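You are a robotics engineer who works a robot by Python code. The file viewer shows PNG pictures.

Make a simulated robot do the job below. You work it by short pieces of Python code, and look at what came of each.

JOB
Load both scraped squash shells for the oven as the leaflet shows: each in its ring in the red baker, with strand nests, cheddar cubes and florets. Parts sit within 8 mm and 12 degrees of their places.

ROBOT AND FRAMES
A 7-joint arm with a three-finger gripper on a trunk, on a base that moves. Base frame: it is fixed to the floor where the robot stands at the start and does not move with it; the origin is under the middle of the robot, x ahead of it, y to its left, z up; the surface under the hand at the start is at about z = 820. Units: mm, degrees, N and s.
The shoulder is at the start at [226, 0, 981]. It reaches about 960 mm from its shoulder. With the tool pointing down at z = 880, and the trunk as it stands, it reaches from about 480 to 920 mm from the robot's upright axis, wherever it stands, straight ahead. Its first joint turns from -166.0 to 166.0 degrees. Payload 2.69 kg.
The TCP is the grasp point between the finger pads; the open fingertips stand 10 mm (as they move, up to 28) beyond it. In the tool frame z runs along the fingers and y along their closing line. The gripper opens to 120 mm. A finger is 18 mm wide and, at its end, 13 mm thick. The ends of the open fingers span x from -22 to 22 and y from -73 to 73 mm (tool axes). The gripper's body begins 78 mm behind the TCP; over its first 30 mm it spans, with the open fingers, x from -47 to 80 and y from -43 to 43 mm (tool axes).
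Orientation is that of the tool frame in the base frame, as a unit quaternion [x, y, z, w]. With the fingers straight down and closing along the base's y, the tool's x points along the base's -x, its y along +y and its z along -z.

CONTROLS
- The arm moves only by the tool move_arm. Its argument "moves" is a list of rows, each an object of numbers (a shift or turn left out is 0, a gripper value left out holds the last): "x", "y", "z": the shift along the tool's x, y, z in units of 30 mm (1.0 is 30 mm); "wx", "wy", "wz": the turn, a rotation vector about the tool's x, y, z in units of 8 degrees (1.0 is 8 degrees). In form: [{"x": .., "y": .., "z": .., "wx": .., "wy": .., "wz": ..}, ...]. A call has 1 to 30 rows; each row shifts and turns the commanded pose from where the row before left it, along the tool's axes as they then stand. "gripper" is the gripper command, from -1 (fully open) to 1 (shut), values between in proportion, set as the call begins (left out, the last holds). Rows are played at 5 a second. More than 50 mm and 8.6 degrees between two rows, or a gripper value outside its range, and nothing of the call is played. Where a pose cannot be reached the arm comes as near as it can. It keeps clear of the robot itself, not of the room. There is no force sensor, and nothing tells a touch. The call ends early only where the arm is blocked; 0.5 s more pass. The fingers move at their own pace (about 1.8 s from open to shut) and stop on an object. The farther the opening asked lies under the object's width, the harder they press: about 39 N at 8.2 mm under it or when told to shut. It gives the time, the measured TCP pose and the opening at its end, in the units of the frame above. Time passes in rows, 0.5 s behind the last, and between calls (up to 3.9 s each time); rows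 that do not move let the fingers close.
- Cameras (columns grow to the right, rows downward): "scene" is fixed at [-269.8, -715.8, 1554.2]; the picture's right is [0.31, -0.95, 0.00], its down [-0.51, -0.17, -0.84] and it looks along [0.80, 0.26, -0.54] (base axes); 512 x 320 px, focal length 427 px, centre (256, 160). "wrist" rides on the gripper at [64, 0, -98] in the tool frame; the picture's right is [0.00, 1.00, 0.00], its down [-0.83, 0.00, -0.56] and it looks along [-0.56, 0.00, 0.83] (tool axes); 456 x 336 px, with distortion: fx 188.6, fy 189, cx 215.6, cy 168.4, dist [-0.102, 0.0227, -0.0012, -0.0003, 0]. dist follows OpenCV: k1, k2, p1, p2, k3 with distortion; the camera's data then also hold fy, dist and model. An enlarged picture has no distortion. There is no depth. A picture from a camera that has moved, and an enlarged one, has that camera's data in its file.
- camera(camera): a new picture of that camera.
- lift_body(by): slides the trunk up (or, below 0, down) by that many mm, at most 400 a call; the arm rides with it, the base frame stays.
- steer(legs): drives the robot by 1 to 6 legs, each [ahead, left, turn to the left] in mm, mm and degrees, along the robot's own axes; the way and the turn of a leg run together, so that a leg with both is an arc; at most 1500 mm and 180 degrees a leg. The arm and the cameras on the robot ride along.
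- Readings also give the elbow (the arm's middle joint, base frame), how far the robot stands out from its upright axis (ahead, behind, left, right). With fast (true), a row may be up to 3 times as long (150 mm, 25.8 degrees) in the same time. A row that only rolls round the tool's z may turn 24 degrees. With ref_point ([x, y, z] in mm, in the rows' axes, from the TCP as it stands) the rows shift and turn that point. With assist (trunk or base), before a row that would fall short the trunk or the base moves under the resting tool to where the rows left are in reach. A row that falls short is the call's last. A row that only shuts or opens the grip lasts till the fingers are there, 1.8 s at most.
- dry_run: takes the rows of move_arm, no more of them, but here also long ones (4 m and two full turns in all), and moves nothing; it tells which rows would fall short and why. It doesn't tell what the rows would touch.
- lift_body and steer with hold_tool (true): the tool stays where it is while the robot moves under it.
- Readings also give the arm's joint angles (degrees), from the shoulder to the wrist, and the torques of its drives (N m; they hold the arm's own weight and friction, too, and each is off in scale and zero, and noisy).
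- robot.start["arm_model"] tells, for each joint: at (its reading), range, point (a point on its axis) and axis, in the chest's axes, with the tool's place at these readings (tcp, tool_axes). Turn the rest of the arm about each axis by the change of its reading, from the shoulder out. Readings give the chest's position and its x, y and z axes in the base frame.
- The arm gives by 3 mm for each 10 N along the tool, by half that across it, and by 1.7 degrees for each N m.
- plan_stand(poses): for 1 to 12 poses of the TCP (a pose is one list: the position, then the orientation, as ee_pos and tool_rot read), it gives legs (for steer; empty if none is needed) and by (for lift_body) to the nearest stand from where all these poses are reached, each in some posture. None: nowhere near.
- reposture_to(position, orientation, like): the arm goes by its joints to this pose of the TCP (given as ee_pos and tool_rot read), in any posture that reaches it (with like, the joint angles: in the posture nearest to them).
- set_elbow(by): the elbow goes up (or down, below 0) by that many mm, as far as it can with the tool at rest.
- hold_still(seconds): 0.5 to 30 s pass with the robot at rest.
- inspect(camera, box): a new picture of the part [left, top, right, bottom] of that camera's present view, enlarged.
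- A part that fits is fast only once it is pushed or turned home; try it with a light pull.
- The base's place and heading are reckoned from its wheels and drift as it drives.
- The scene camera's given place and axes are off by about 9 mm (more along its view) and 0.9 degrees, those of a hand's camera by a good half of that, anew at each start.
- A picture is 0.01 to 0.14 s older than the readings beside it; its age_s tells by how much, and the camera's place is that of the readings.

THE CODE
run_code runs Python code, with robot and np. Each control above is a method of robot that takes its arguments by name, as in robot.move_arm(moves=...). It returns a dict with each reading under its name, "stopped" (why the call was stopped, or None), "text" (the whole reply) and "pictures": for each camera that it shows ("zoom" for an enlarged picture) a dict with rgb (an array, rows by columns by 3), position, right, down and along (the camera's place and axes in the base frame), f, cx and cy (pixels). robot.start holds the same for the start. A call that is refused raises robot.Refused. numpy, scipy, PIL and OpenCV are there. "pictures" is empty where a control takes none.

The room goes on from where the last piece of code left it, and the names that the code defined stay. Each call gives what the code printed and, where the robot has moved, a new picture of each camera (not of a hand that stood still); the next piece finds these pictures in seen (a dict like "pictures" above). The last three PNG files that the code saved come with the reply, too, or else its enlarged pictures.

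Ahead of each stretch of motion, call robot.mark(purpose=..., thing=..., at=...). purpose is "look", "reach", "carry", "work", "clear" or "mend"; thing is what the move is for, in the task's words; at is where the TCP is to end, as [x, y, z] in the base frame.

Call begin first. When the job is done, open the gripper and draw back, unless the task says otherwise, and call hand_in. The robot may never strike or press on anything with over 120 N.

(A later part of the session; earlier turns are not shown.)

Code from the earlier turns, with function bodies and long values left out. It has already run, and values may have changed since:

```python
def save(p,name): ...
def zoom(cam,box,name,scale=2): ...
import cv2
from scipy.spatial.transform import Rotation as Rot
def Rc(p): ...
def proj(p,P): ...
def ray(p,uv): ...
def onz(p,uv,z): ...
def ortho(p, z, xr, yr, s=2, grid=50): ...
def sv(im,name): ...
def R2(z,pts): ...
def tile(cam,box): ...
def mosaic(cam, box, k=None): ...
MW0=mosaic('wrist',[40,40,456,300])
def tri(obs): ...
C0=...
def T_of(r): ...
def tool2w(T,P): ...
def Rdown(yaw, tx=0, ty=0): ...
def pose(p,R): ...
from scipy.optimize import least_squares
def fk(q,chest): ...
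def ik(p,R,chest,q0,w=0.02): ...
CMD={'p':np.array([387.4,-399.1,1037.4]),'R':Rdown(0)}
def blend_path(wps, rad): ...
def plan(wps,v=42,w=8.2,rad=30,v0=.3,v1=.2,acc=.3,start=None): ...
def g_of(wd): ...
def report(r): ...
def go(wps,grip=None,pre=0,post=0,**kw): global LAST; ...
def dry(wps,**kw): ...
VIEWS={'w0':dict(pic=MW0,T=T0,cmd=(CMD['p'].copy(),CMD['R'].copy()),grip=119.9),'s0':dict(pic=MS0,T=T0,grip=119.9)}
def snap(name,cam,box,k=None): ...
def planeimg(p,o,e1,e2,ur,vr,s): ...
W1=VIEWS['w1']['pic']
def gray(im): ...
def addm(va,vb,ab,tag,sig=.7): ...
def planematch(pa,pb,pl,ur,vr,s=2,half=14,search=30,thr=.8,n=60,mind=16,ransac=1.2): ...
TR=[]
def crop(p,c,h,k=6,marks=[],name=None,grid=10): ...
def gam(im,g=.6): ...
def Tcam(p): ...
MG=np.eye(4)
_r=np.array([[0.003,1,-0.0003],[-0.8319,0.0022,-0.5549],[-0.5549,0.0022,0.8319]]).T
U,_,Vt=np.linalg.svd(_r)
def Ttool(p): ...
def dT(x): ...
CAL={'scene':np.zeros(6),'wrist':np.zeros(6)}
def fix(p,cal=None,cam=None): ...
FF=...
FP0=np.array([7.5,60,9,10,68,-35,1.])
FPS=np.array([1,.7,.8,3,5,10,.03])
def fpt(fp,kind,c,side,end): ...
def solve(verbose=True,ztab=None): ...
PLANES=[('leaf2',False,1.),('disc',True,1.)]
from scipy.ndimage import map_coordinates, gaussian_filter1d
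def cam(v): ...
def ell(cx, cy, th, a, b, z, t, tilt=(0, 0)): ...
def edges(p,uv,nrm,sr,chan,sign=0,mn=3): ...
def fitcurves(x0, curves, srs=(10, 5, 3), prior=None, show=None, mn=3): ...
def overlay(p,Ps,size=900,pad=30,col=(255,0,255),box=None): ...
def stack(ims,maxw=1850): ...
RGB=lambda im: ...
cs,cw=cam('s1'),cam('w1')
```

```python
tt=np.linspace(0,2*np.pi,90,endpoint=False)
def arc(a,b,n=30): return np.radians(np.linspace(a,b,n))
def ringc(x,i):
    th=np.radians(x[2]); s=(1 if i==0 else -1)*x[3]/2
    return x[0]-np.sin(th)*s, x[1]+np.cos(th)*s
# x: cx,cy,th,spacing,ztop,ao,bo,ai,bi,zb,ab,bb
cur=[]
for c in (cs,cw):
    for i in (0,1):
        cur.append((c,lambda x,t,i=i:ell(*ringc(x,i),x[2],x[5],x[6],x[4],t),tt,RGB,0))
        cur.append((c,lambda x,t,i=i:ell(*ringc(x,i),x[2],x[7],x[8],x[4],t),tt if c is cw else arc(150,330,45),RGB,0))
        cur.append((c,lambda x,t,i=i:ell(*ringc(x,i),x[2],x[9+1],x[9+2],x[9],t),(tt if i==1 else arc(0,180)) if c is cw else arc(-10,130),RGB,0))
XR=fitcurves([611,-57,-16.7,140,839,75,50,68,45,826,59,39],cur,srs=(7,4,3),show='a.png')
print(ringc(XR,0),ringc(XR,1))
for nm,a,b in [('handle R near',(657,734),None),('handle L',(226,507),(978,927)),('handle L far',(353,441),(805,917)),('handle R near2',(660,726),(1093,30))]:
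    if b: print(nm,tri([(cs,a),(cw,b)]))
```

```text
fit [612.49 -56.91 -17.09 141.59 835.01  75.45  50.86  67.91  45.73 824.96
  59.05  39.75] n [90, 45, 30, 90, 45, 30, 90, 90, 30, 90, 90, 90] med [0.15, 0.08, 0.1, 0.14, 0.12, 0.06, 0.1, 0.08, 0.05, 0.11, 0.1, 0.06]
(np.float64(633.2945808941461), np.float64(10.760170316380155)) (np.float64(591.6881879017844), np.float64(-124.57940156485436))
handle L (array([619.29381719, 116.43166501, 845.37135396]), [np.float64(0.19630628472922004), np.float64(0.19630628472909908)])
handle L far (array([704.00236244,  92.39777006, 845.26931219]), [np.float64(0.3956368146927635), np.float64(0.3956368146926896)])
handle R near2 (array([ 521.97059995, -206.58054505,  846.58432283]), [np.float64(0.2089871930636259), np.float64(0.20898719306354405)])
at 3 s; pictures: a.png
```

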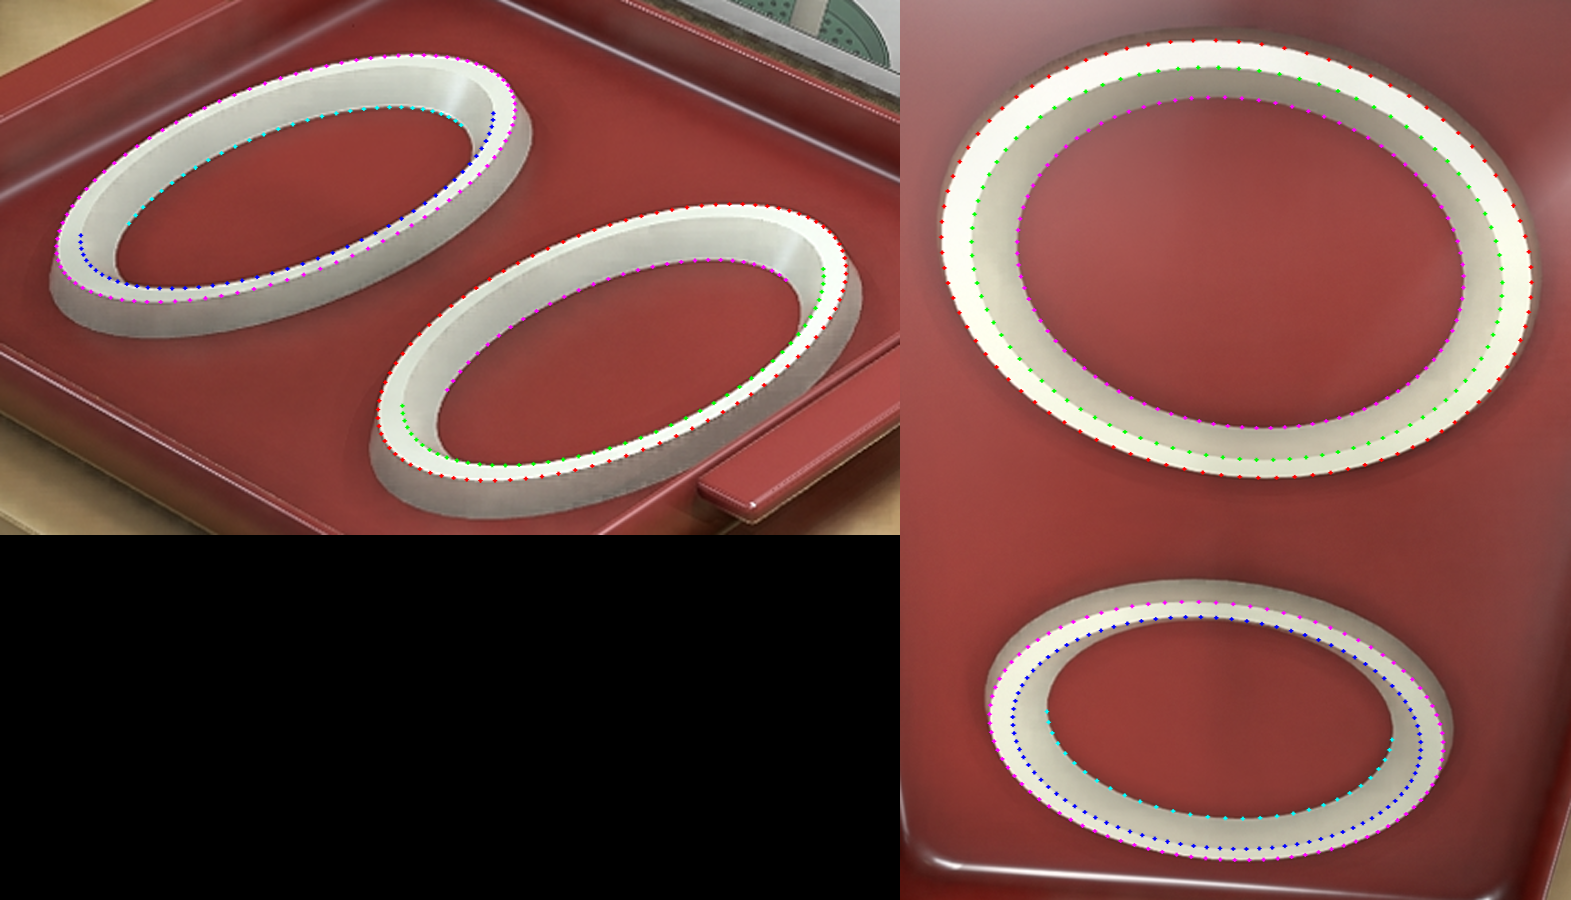

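```python
RINGL=np.array(ringc(XR,0)); RINGR=np.array(ringc(XR,1)); THB=XR[2]
def dirs(th):
    t=np.radians(th); return np.array([np.cos(t),np.sin(t),0]),np.array([-np.sin(t),np.cos(t),0])
nA,uA=dirs(-16)
RA=Rdown(164,-12); pA=np.array([687,234,875.])+uA*61
hov=pA-RA[:,2]*105
print(hov, ik(hov,RA,LAST['chest position'],np.array(LAST['joint angles'])))
dry([(hov,RA),(pA,RA)])
robot.mark(purpose='reach',thing='near squash shell',at=[float(a) for a in pA])
r=go([(hov,RA)],grip=40)
m=snap('w2','wrist',[60,0,456,260]); sv(m['rgb'],'b.png')
m=snap('s2','scene',[20,60,190,175]); sv(m['rgb'],'a.png')
```

```text
[709.83124272 313.62200563 977.70549808] (array([-68.34547253, 106.79140918,  78.45699253,  61.59270851,
        67.99730089, 111.4230931 ,  15.39838346]), np.float64(0.007697460237495734))
16 rows: every row is in reach
14 rows t 6.3 pos [710.1, 314.7, 976.0] err [ 0.3  1.1 -1.7] [ 0.18  0.01 -0.18] grip 40.6 stopped None 
  q [-68.4, 108.6, 81.8, 61.3, 65.2, 109.7, 16.4] tau [0.87, 22.4, -8.06, -1.27, -0.35, 0.07, 0.09] elbow [384.1, 304.9, 1100.3] chest [125.5, -0.9, 980.9]
at 6 s; pictures: scene, wrist, b.png, a.png
```

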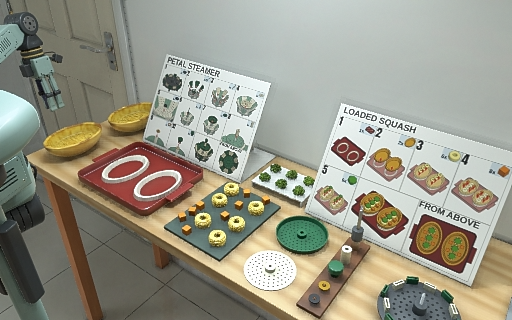

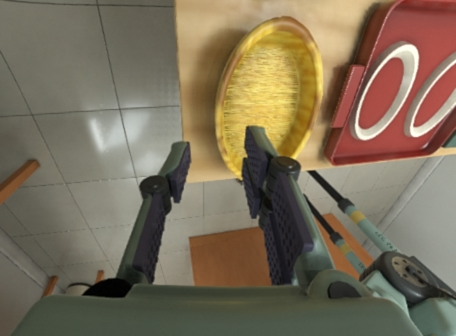

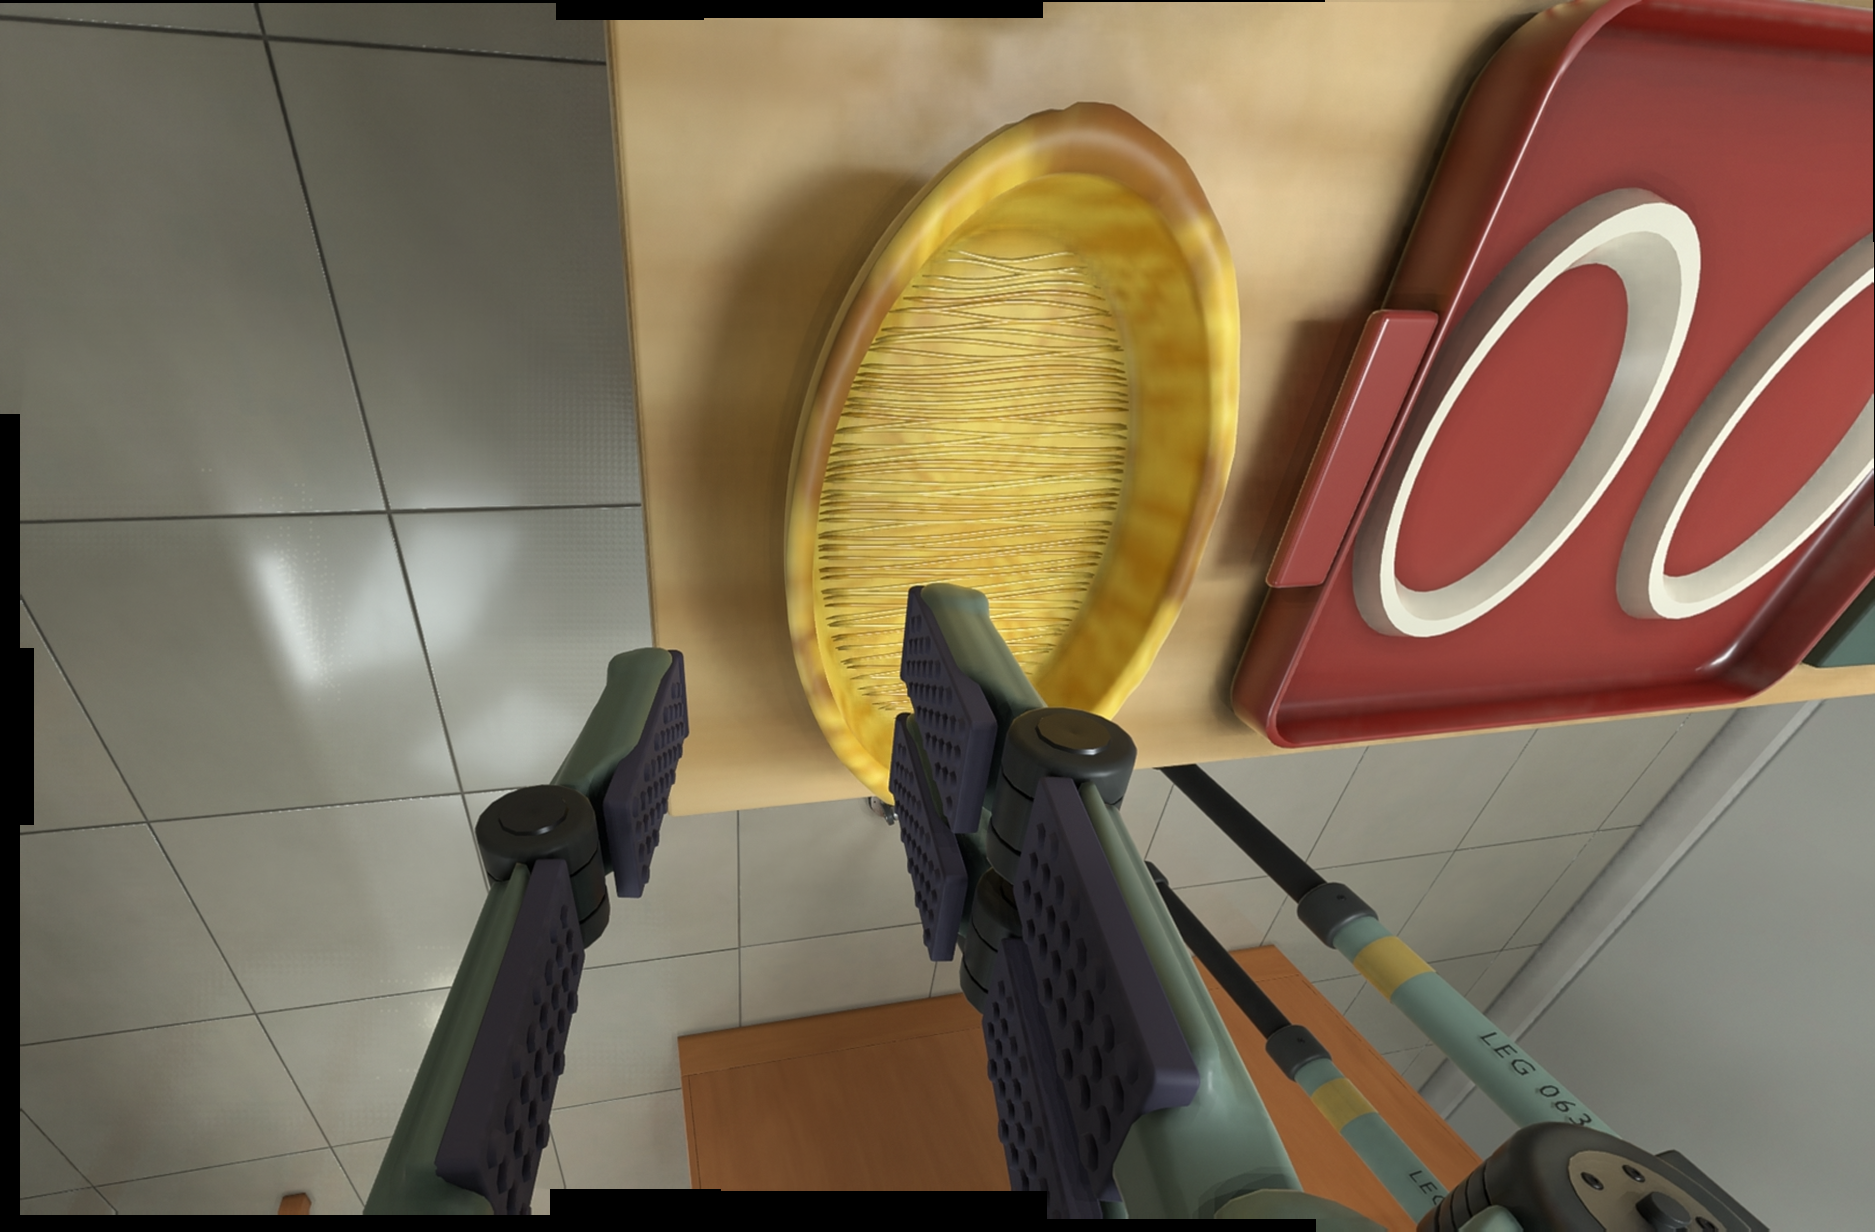

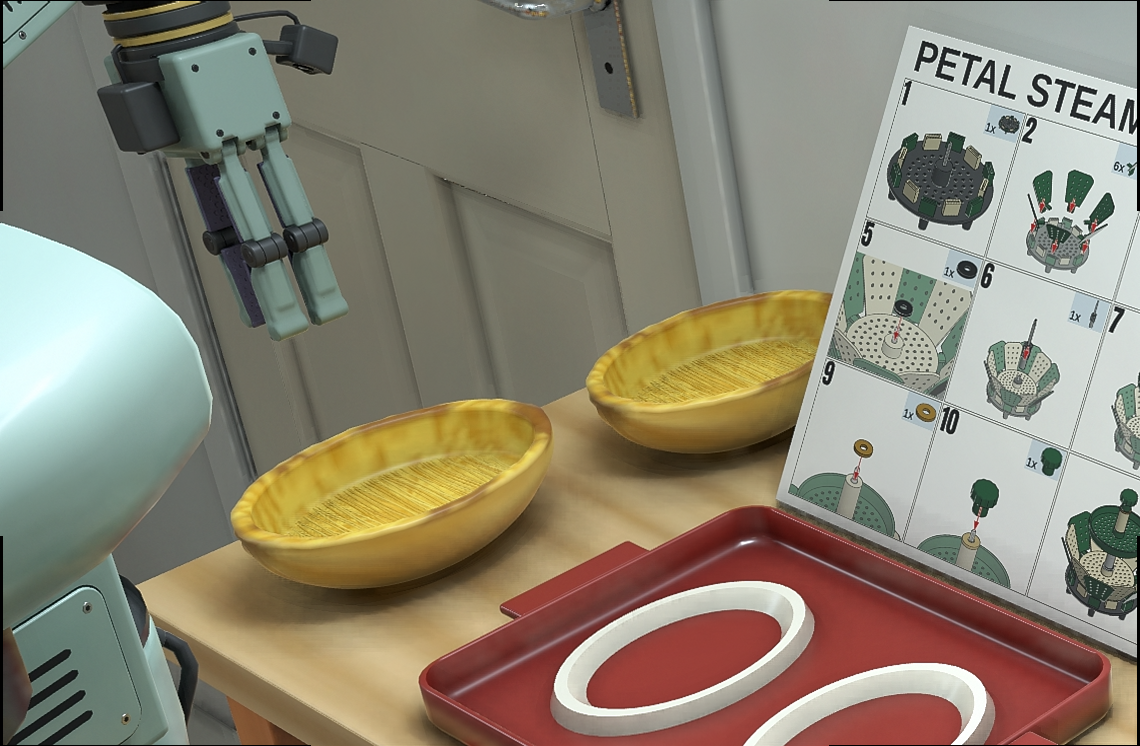

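```python
c2=cam('w2'); s2=cam('s2'); VIEWS['w2']['Tt']=VIEWS['s2']['Tt']=Ttool(VIEWS['w2']['pic'])
def toolerr(p):
    T=Ttool(p); print('tool from camera - cmd',(T[:3,3]-CMD['p']).round(2),np.degrees(Rot.from_matrix(T[:3,:3]@CMD['R'].T).as_rotvec()).round(2),' - reading',(T[:3,3]-LAST['ee_pos']).round(2),np.degrees(Rot.from_matrix(T[:3,:3]@T_of(LAST)[:3,:3].T).as_rotvec()).round(2)); return T
toolerr(VIEWS['w2']['pic'])
def ringx(d): 
    x=XR.copy(); x[0]+=d[0]; x[1]+=d[1]; x[4]+=d[2]; x[9]+=d[2]; x[2]+=d[3]; return x
cur=[(c2,lambda d,t:(lambda x:ell(*ringc(x,0),x[2],x[5],x[6],x[4],t))(ringx(d)),tt,RGB,0),(c2,lambda d,t:(lambda x:ell(*ringc(x,0),x[2],x[7],x[8],x[4],t))(ringx(d)),tt,RGB,0),(c2,lambda d,t:(lambda x:ell(*ringc(x,1),x[2],x[5],x[6],x[4],t))(ringx(d)),arc(70,230),RGB,0)]
d=fitcurves([0,0,0,0],cur,srs=(6,4,3))
from scipy.spatial import ConvexHull
# shell model: scaled revolution; silhouette by support function
def shell_pts(x,prof,n=120):
    t=np.linspace(0,2*np.pi,n,endpoint=False)
    R=(Rot.from_euler('z',x[3],degrees=True)*Rot.from_rotvec(np.radians([x[4],x[5],0]))).as_matrix()
    L=np.vstack([np.stack([SA*s*np.cos(t),SB*s*np.sin(t),np.full(n,z)],-1) for s,z in prof])
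    return L@R.T+x[:3]
SA,SB=98.5,65.5
def shell_curve(x,s,z,t):
    R=(Rot.from_euler('z',x[3],degrees=True)*Rot.from_rotvec(np.radians([x[4],x[5],0]))).as_matrix()
    return np.stack([SA*s*np.cos(t),SB*s*np.sin(t),np.full(len(t),z)],-1)@R.T+x[:3]
xa=np.array([687,234,821.5,-16,0,0.])
ims=[]
for c in (c2,s2,cw):
    ims.append(overlay(c,[shell_curve(xa,1,52,tt),shell_curve(xa,.88,53,tt),shell_curve(xa,.77,20,tt),shell_curve(xa,.85,20,tt),shell_curve(xa,.6,0,tt)]))
sv(stack(ims),'a.png')
```

```text
tool from camera - cmd [-0.32 -0.37 -0.68] [ 0.15  0.2  -0.07]  - reading [-0.59 -1.45  1.02] [-0.03  0.19  0.11]
fit [-0.62  0.14  0.62 -0.09] n [90, 90, 30] med [0.16, 0.11, 0.16]
at 6 s; pictures: a.png
```

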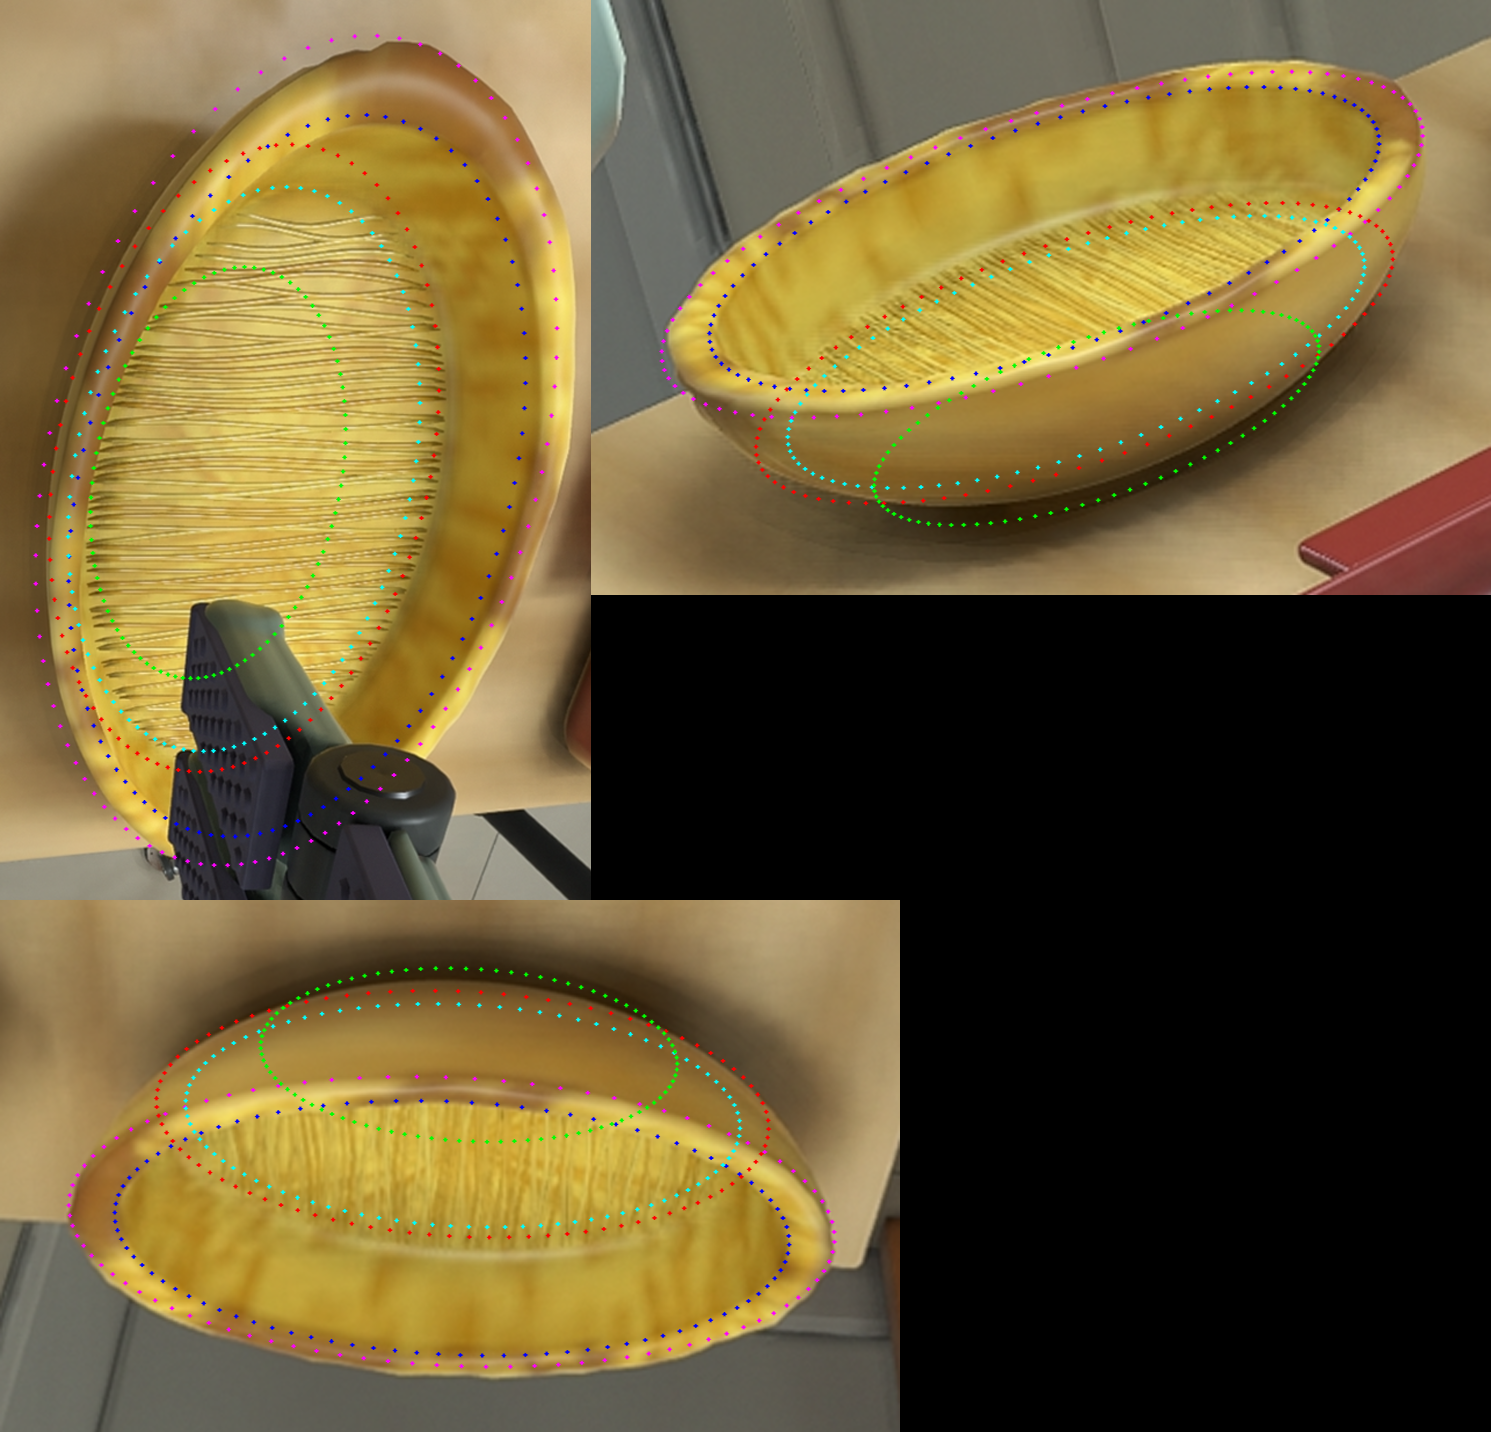

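```python
def sil_fn(p,ptsfn):
    # outline of a convex set as 3D points, by support direction t in the picture
    def fn(x,t):
        P=ptsfn(x); uv=proj(p,P); d=np.stack([np.cos(t),np.sin(t)],1)
        s=uv@d.T; w=np.exp((s-s.max(0))/.35); w/=w.sum(0)
        return w.T@P
    return fn
def silfit(x0,items,srs=(10,5,3),prior=None,show=None,mn=3,extra=[]):
    # items: (camera, ptsfn, keep(uv,n)->mask); edge points searched along the hull, residual by support function
    x=np.array(x0,float)
    for sr in srs:
        D=[];O=[]
        for p,pf,keep in items:
            uv=proj(p,pf(x)); H=uv[ConvexHull(uv).vertices]; H=np.vstack([H,H[:1]])
            L=np.r_[0,np.cumsum(np.linalg.norm(np.diff(H,axis=0),axis=1))]; s=np.linspace(0,L[-1],120,endpoint=False)
            f=lambda s:np.stack([np.interp(s%L[-1],L,H[:,0]),np.interp(s%L[-1],L,H[:,1])],1)
            q=f(s); tg=f(s+3)-f(s-3); tg/=np.linalg.norm(tg,axis=1,keepdims=True); n=np.stack([tg[:,1],-tg[:,0]],1)
            e,ok=edges(p,q,n,sr,p['rgb'].astype('float32'),0,mn)
            if keep: ok&=keep(q,n)
            ok&=(q[:,0]>3)&(q[:,1]>3)&(q[:,0]<p['rgb'].shape[1]-3)&(q[:,1]<p['rgb'].shape[0]-3)
            D.append((p,pf,e[ok],n[ok]))
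        E=[]
        for p,fn,t in extra:
            uv=proj(p,fn(x,t)); tg=proj(p,fn(x,t+1e-3))-uv; tg/=np.linalg.norm(tg,axis=1,keepdims=True); n=np.stack([-tg[:,1],tg[:,0]],1)
            e,ok=edges(p,uv,n,sr,cv2.GaussianBlur(p['rgb'].astype('float32'),(0,0),1.2),0,mn/3); E.append((p,fn,t[ok],e[ok],n[ok]))
        def parts(x): return [(proj(p,pf(x))@n.T).max(0)-(e*n).sum(1) for p,pf,e,n in D]+[((proj(p,fn(x,t))-e)*n).sum(1) for p,fn,t,e,n in E]
        def res(x): return np.concatenate(parts(x)+([prior(x)] if prior else []))
        x=least_squares(res,x,loss='cauchy',f_scale=max(1,sr/4)).x
    print('fit',x.round(3).tolist(),'n',[len(a) for a in parts(x)],'med',[round(float(np.median(abs(a))),2) if len(a) else None for a in parts(x)])
    if show:
        ims=[]
        for p in {id(i[0]):i[0] for i in items}.values():
            Ps=[]
            for it in items:
                if it[0] is p: P=it[1](x); Ps.append(P[ConvexHull(proj(p,P)).vertices])
            ims.append(overlay(p,Ps+[fn(x,t) for pp,fn,t in extra if pp is p],size=SHOW))
        sv(stack(ims),show)
    return x
SHOW=900
def prof_of(y):
    # y: H, s_rim, s at H-14, s at 28, s at 14, s at 0
    H,sr=y[0],y[1]
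    pr=[(sr-.055+.055*np.cos(a),H-3.5+3.5*np.sin(a)) for a in np.radians([-30,0,30,60,90])]
    zz=np.array([0,14,28,H-14]); ss=np.array([y[5],y[4],y[3],y[2]]); from scipy.interpolate import CubicSpline
    z=np.linspace(0,H-14,9); return pr+list(zip(CubicSpline(zz,ss)(z),z))
def sx(x): return np.array([x[0],x[1],821.5,x[2],0,0])
pf=lambda x:shell_pts(sx(x),prof_of(x[3:9]))
notfinger=lambda q,n:~((q[:,0]>880)&(q[:,0]<1140)&(q[:,1]>690))
flo=lambda x,t:shell_curve(sx(x),x[9],x[10],t)
x0=[687,232,-16,55.5,1,.96,.88,.73,.45,.77,27]
XA=silfit(x0,[(c2,pf,notfinger),(s2,pf,None),(cw,pf,None)],srs=(10,6,4),prior=lambda x:(x[4:10]-np.array(x0[4:10]))/np.array([.05,.03,.05,.05,.08,.01]),show='a.png',
 extra=[(c2,flo,arc(-130,10)),(s2,flo,arc(10,110)),(cw,flo,arc(50,130))])
```

```text
fit [686.002, 231.783, -16.501, 58.094, 0.988, 0.974, 0.883, 0.737, 0.462, 0.759, 28.605] n [100, 120, 120, 30, 30, 30] med [0.93, 0.42, 0.37, 1.19, 0.38, 0.31]
at 6 s; pictures: a.png
```

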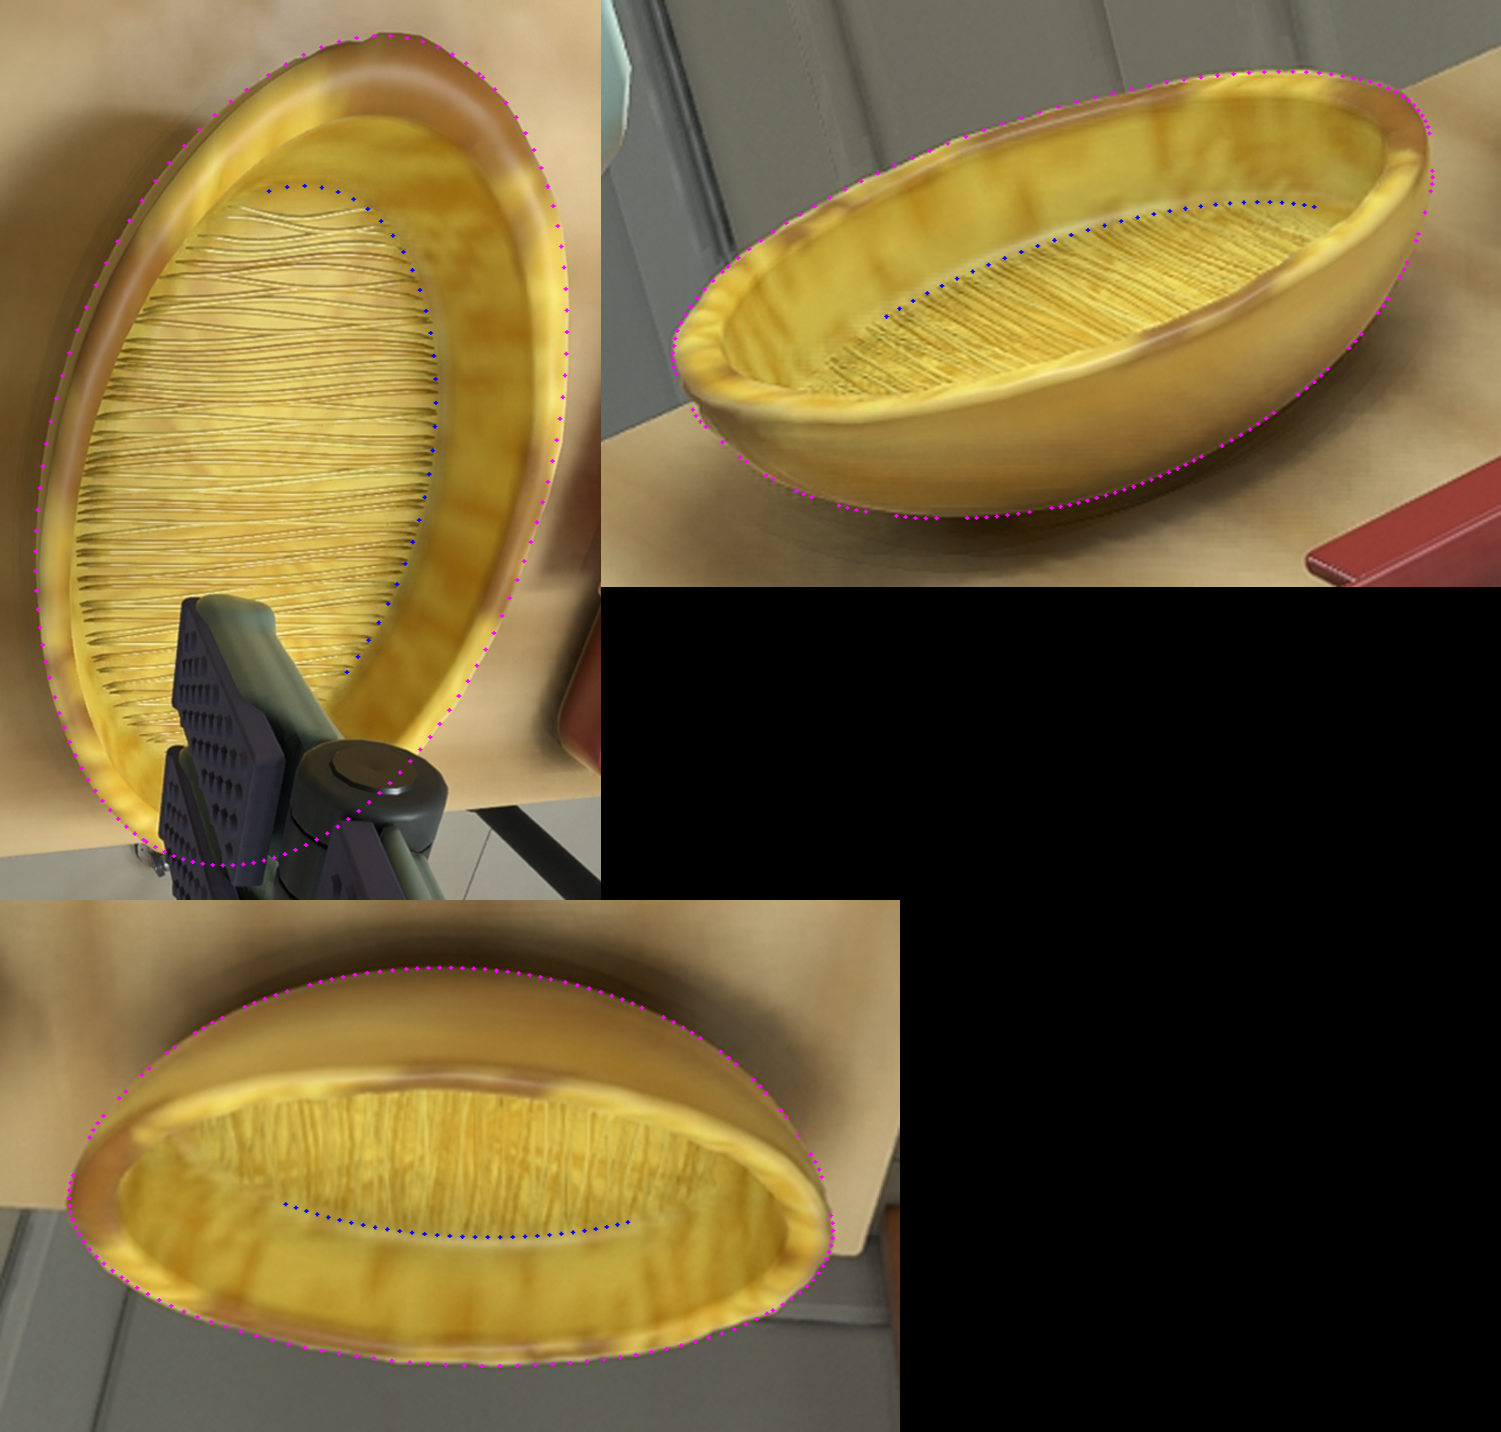

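```python
PROF=prof_of(XA[3:9]); ZT=821.5
def tcam(v):
    # calibrated wrist camera in the tool frame
    p=dict(VIEWS[v]['pic']); T=MG@dT(CAL['wrist']); p['position']=T[:3,3]; p['right'],p['down'],p['along']=T[:3,0],T[:3,1],T[:3,2]; return p
def onx(p,uv,x):
    v=ray(p,uv)[0]; o=p['position']; return o+v*(x-o[0])/v[0]
tc=tcam('w2')
for uv,x in [((677.5,656),8.5),((683.5,726),-8.5),((914.5,592),21.5),((906,673),4.5),((901.5,719),-4.5),((895,783),-21.5),((532,815),10.2),((1074,732),23.2)]: print(onx(tc,uv,x).round(1))
sv(gam(stack([crop(c2,(660,700),70,5),crop(c2,(915,690),110,4),crop(c2,(535,820),60,5),crop(c2,(1075,735),60,5)])),'a.png')
```

```text
[  8.5 -21.2  26.7]
[ -8.5 -21.6  29.9]
[21.5 21.1 26.2]
[ 4.5 21.5 28.6]
[-4.5 21.3 26.8]
[-21.5  21.8  29.2]
[ 10.2 -33.3 -23. ]
[ 23.2  33.4 -22.5]
at 6 s; pictures: a.png
```

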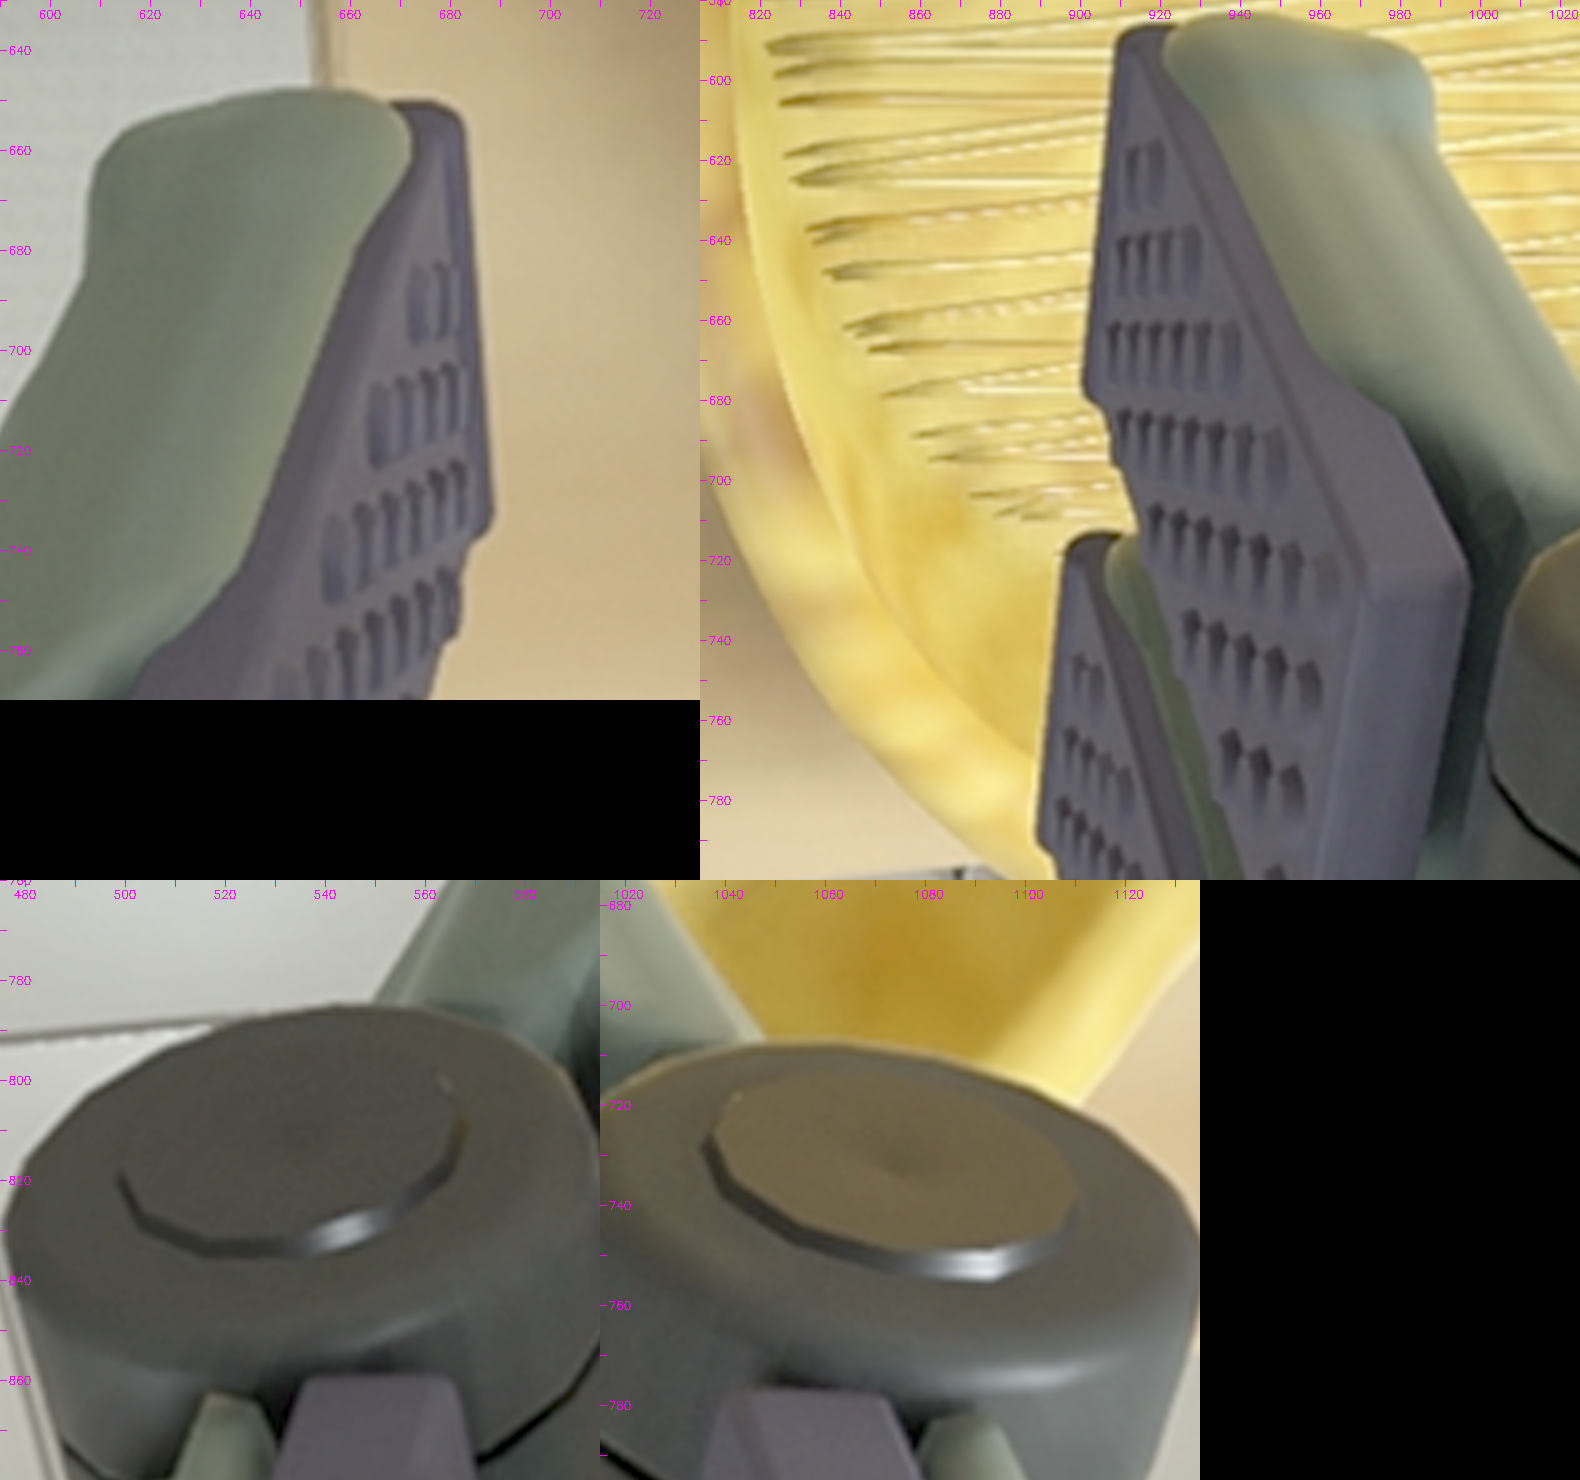

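```python
TIP=27.3
def shell_grasp(c,th,z0,lean=0,tilt=14,tipz=34.5):
    n,u=dirs(th); R=Rdown(th+180,-tilt)
    R=R@Rot.from_rotvec([0,np.radians(lean),0]).as_matrix()
    tip=np.array([c[0],c[1],z0+tipz])+u*(57.8+(tipz-42.5)*np.tan(np.radians(tilt)))
    return tip-R[:,2]*27,R
gA,RgA=shell_grasp(XA[:2],XA[2],ZT); print(gA)
r=go([(gA-RgA[:,2]*45,RgA),(gA,RgA)],v=30,rad=20)
r=go([],grip=0,post=1)
m=snap('w3','wrist',[130,0,456,230]); sv(m['rgb'],'b.png')
m=snap('s3','scene',[30,90,120,170]); sv(m['rgb'],'a.png')
toolerr(VIEWS['w3']['pic'])
```

```text
[703.70809316 291.55257092 882.19798461]
6 rows t 7.8 pos [705.2, 292.7, 880.9] err [ 1.5  1.1 -1.3] [ 0.07 -0.05  0.18] grip 40.6 stopped None 
  q [-72.8, 100.9, 84.4, 74.0, 67.2, 101.4, 11.6] tau [1.33, 21.14, -10.09, -0.74, -0.62, 0.05, 0.04] elbow [366.3, 324.5, 1051.4] chest [125.6, -0.9, 980.9]
1 rows t 8.9 pos [705.1, 292.8, 880.8] err [ 1.4  1.2 -1.4] [-0.07 -0.15  0.07] grip 11.1 stopped None 
  q [-72.8, 100.9, 84.4, 74.0, 67.1, 101.4, 11.7] tau [1.27, 21.11, -10.18, -1.31, -0.63, 0.07, 0.03] elbow [366.3, 324.5, 1051.4] chest [125.5, -0.9, 980.9]
tool from camera - cmd [ 0.86 -0.2   0.26] [-0.   -0.04  0.24]  - reading [-0.53 -1.45  1.66] [0.07 0.12 0.18]
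at 9 s; pictures: scene, wrist, b.png, a.png
```

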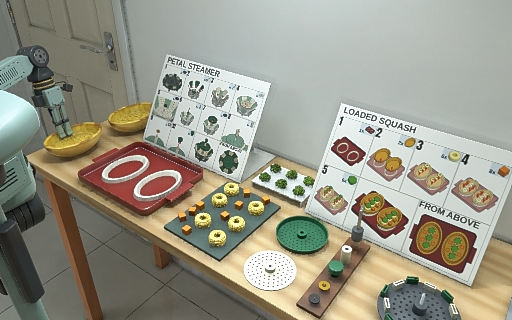

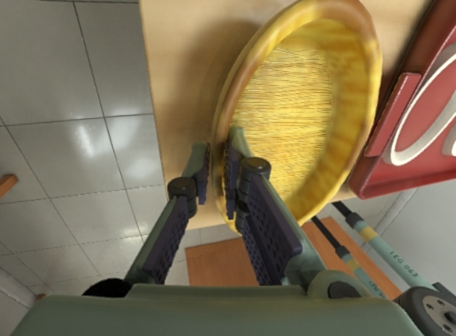

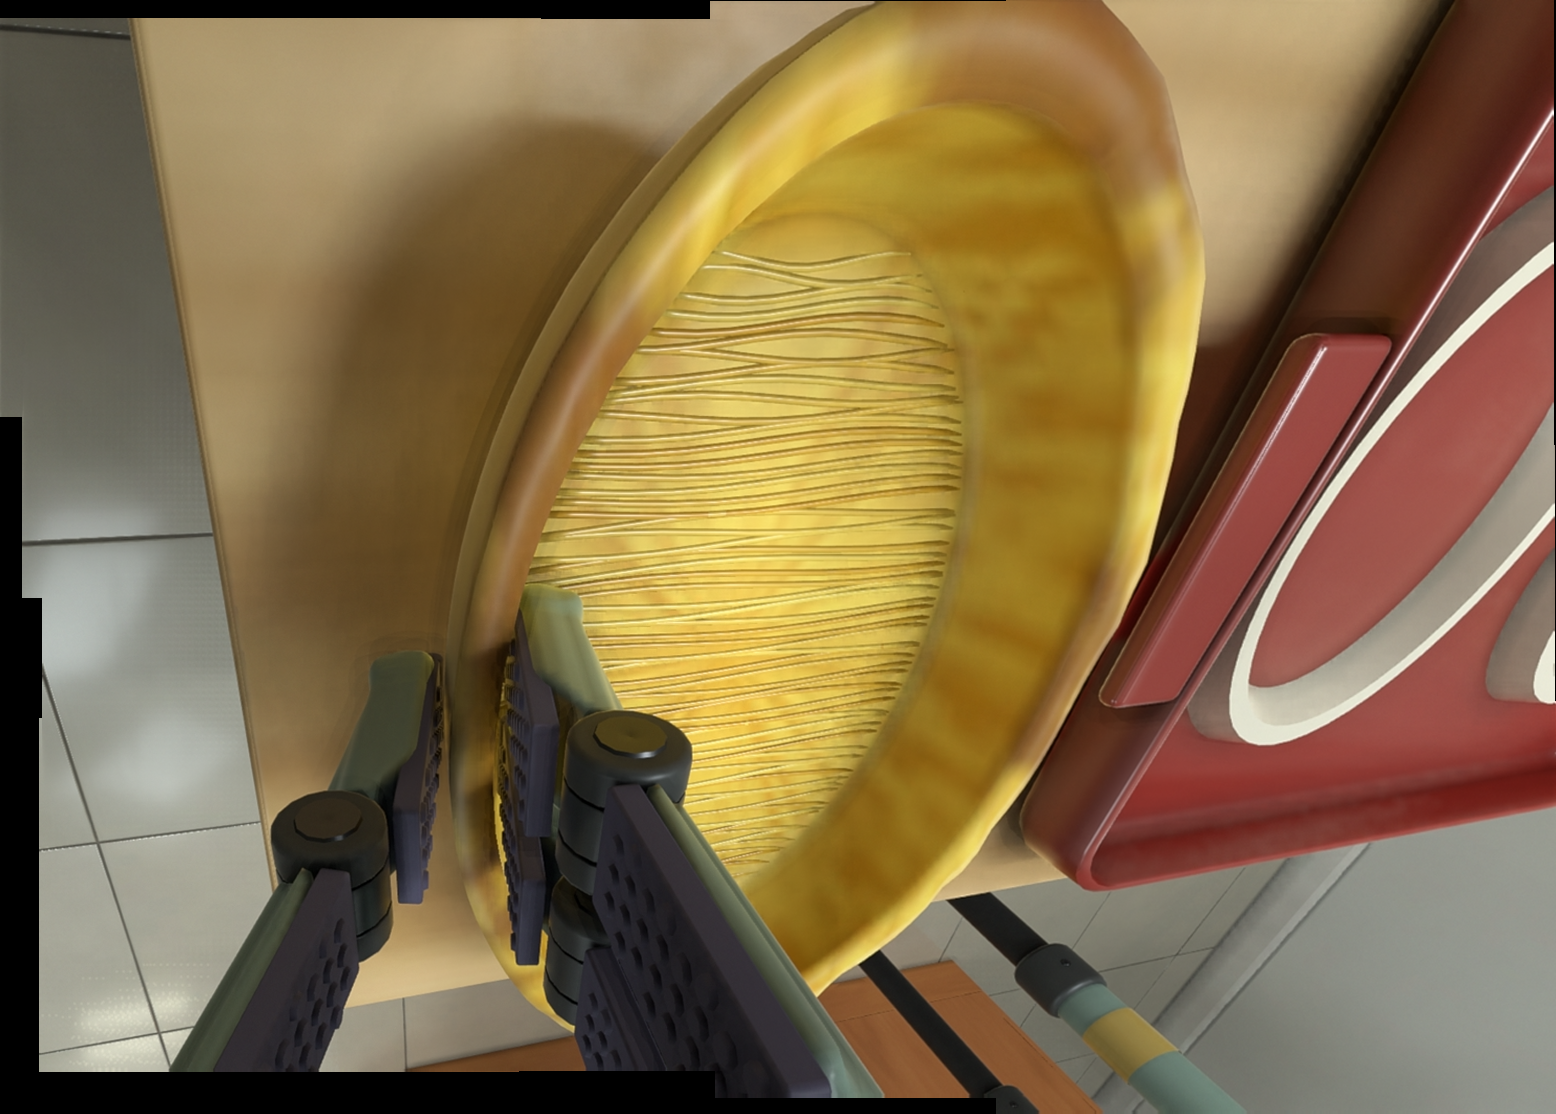

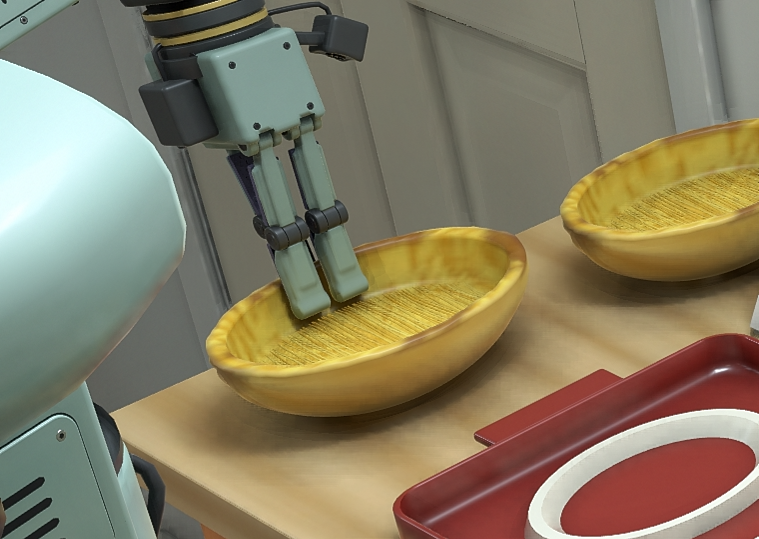

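```python
UP=np.array([0,0,1.])
ZB=XR[9]
pR,RR=shell_grasp(RINGR,THB,ZB); print(pR)
wp=[(gA+UP*75,RgA),(pR+UP*72,RR),(pR+UP*42,RR)]
dry(wp)
robot.mark(purpose='carry',thing='squash shell to the right ring',at=[float(a) for a in pR])
r=go(wp,v=34,rad=[40,28],v0=.2,acc=.2,v1=.15)
m=snap('w4','wrist',[130,0,456,230]); sv(m['rgb'],'b.png')
m=snap('s4','scene',[90,100,215,215]); sv(m['rgb'],'a.png')
toolerr(VIEWS['w4']['pic'])
```

```text
[610.00599464 -64.99422863 885.66230013]
14 rows: every row is in reach
18 rows t 12.9 pos [612.2, -65.1, 927.4] err [ 2.2 -0.1 -0.3] [-0.05  0.02  0.18] grip 11.1 stopped None 
  q [-61.1, 106.9, 72.6, 116.9, 56.8, 87.5, -43.5] tau [0.74, 13.58, -10.48, -3.73, -0.75, -0.64, 0.08] elbow [421.8, 278.9, 1097.6] chest [127.6, 0.9, 982.0]
tool from camera - cmd [2.13 1.17 0.82] [0.08 0.07 0.33]  - reading [-0.06  1.27  1.09] [0.12 0.06 0.16]
at 13 s; pictures: scene, wrist, b.png, a.png
```

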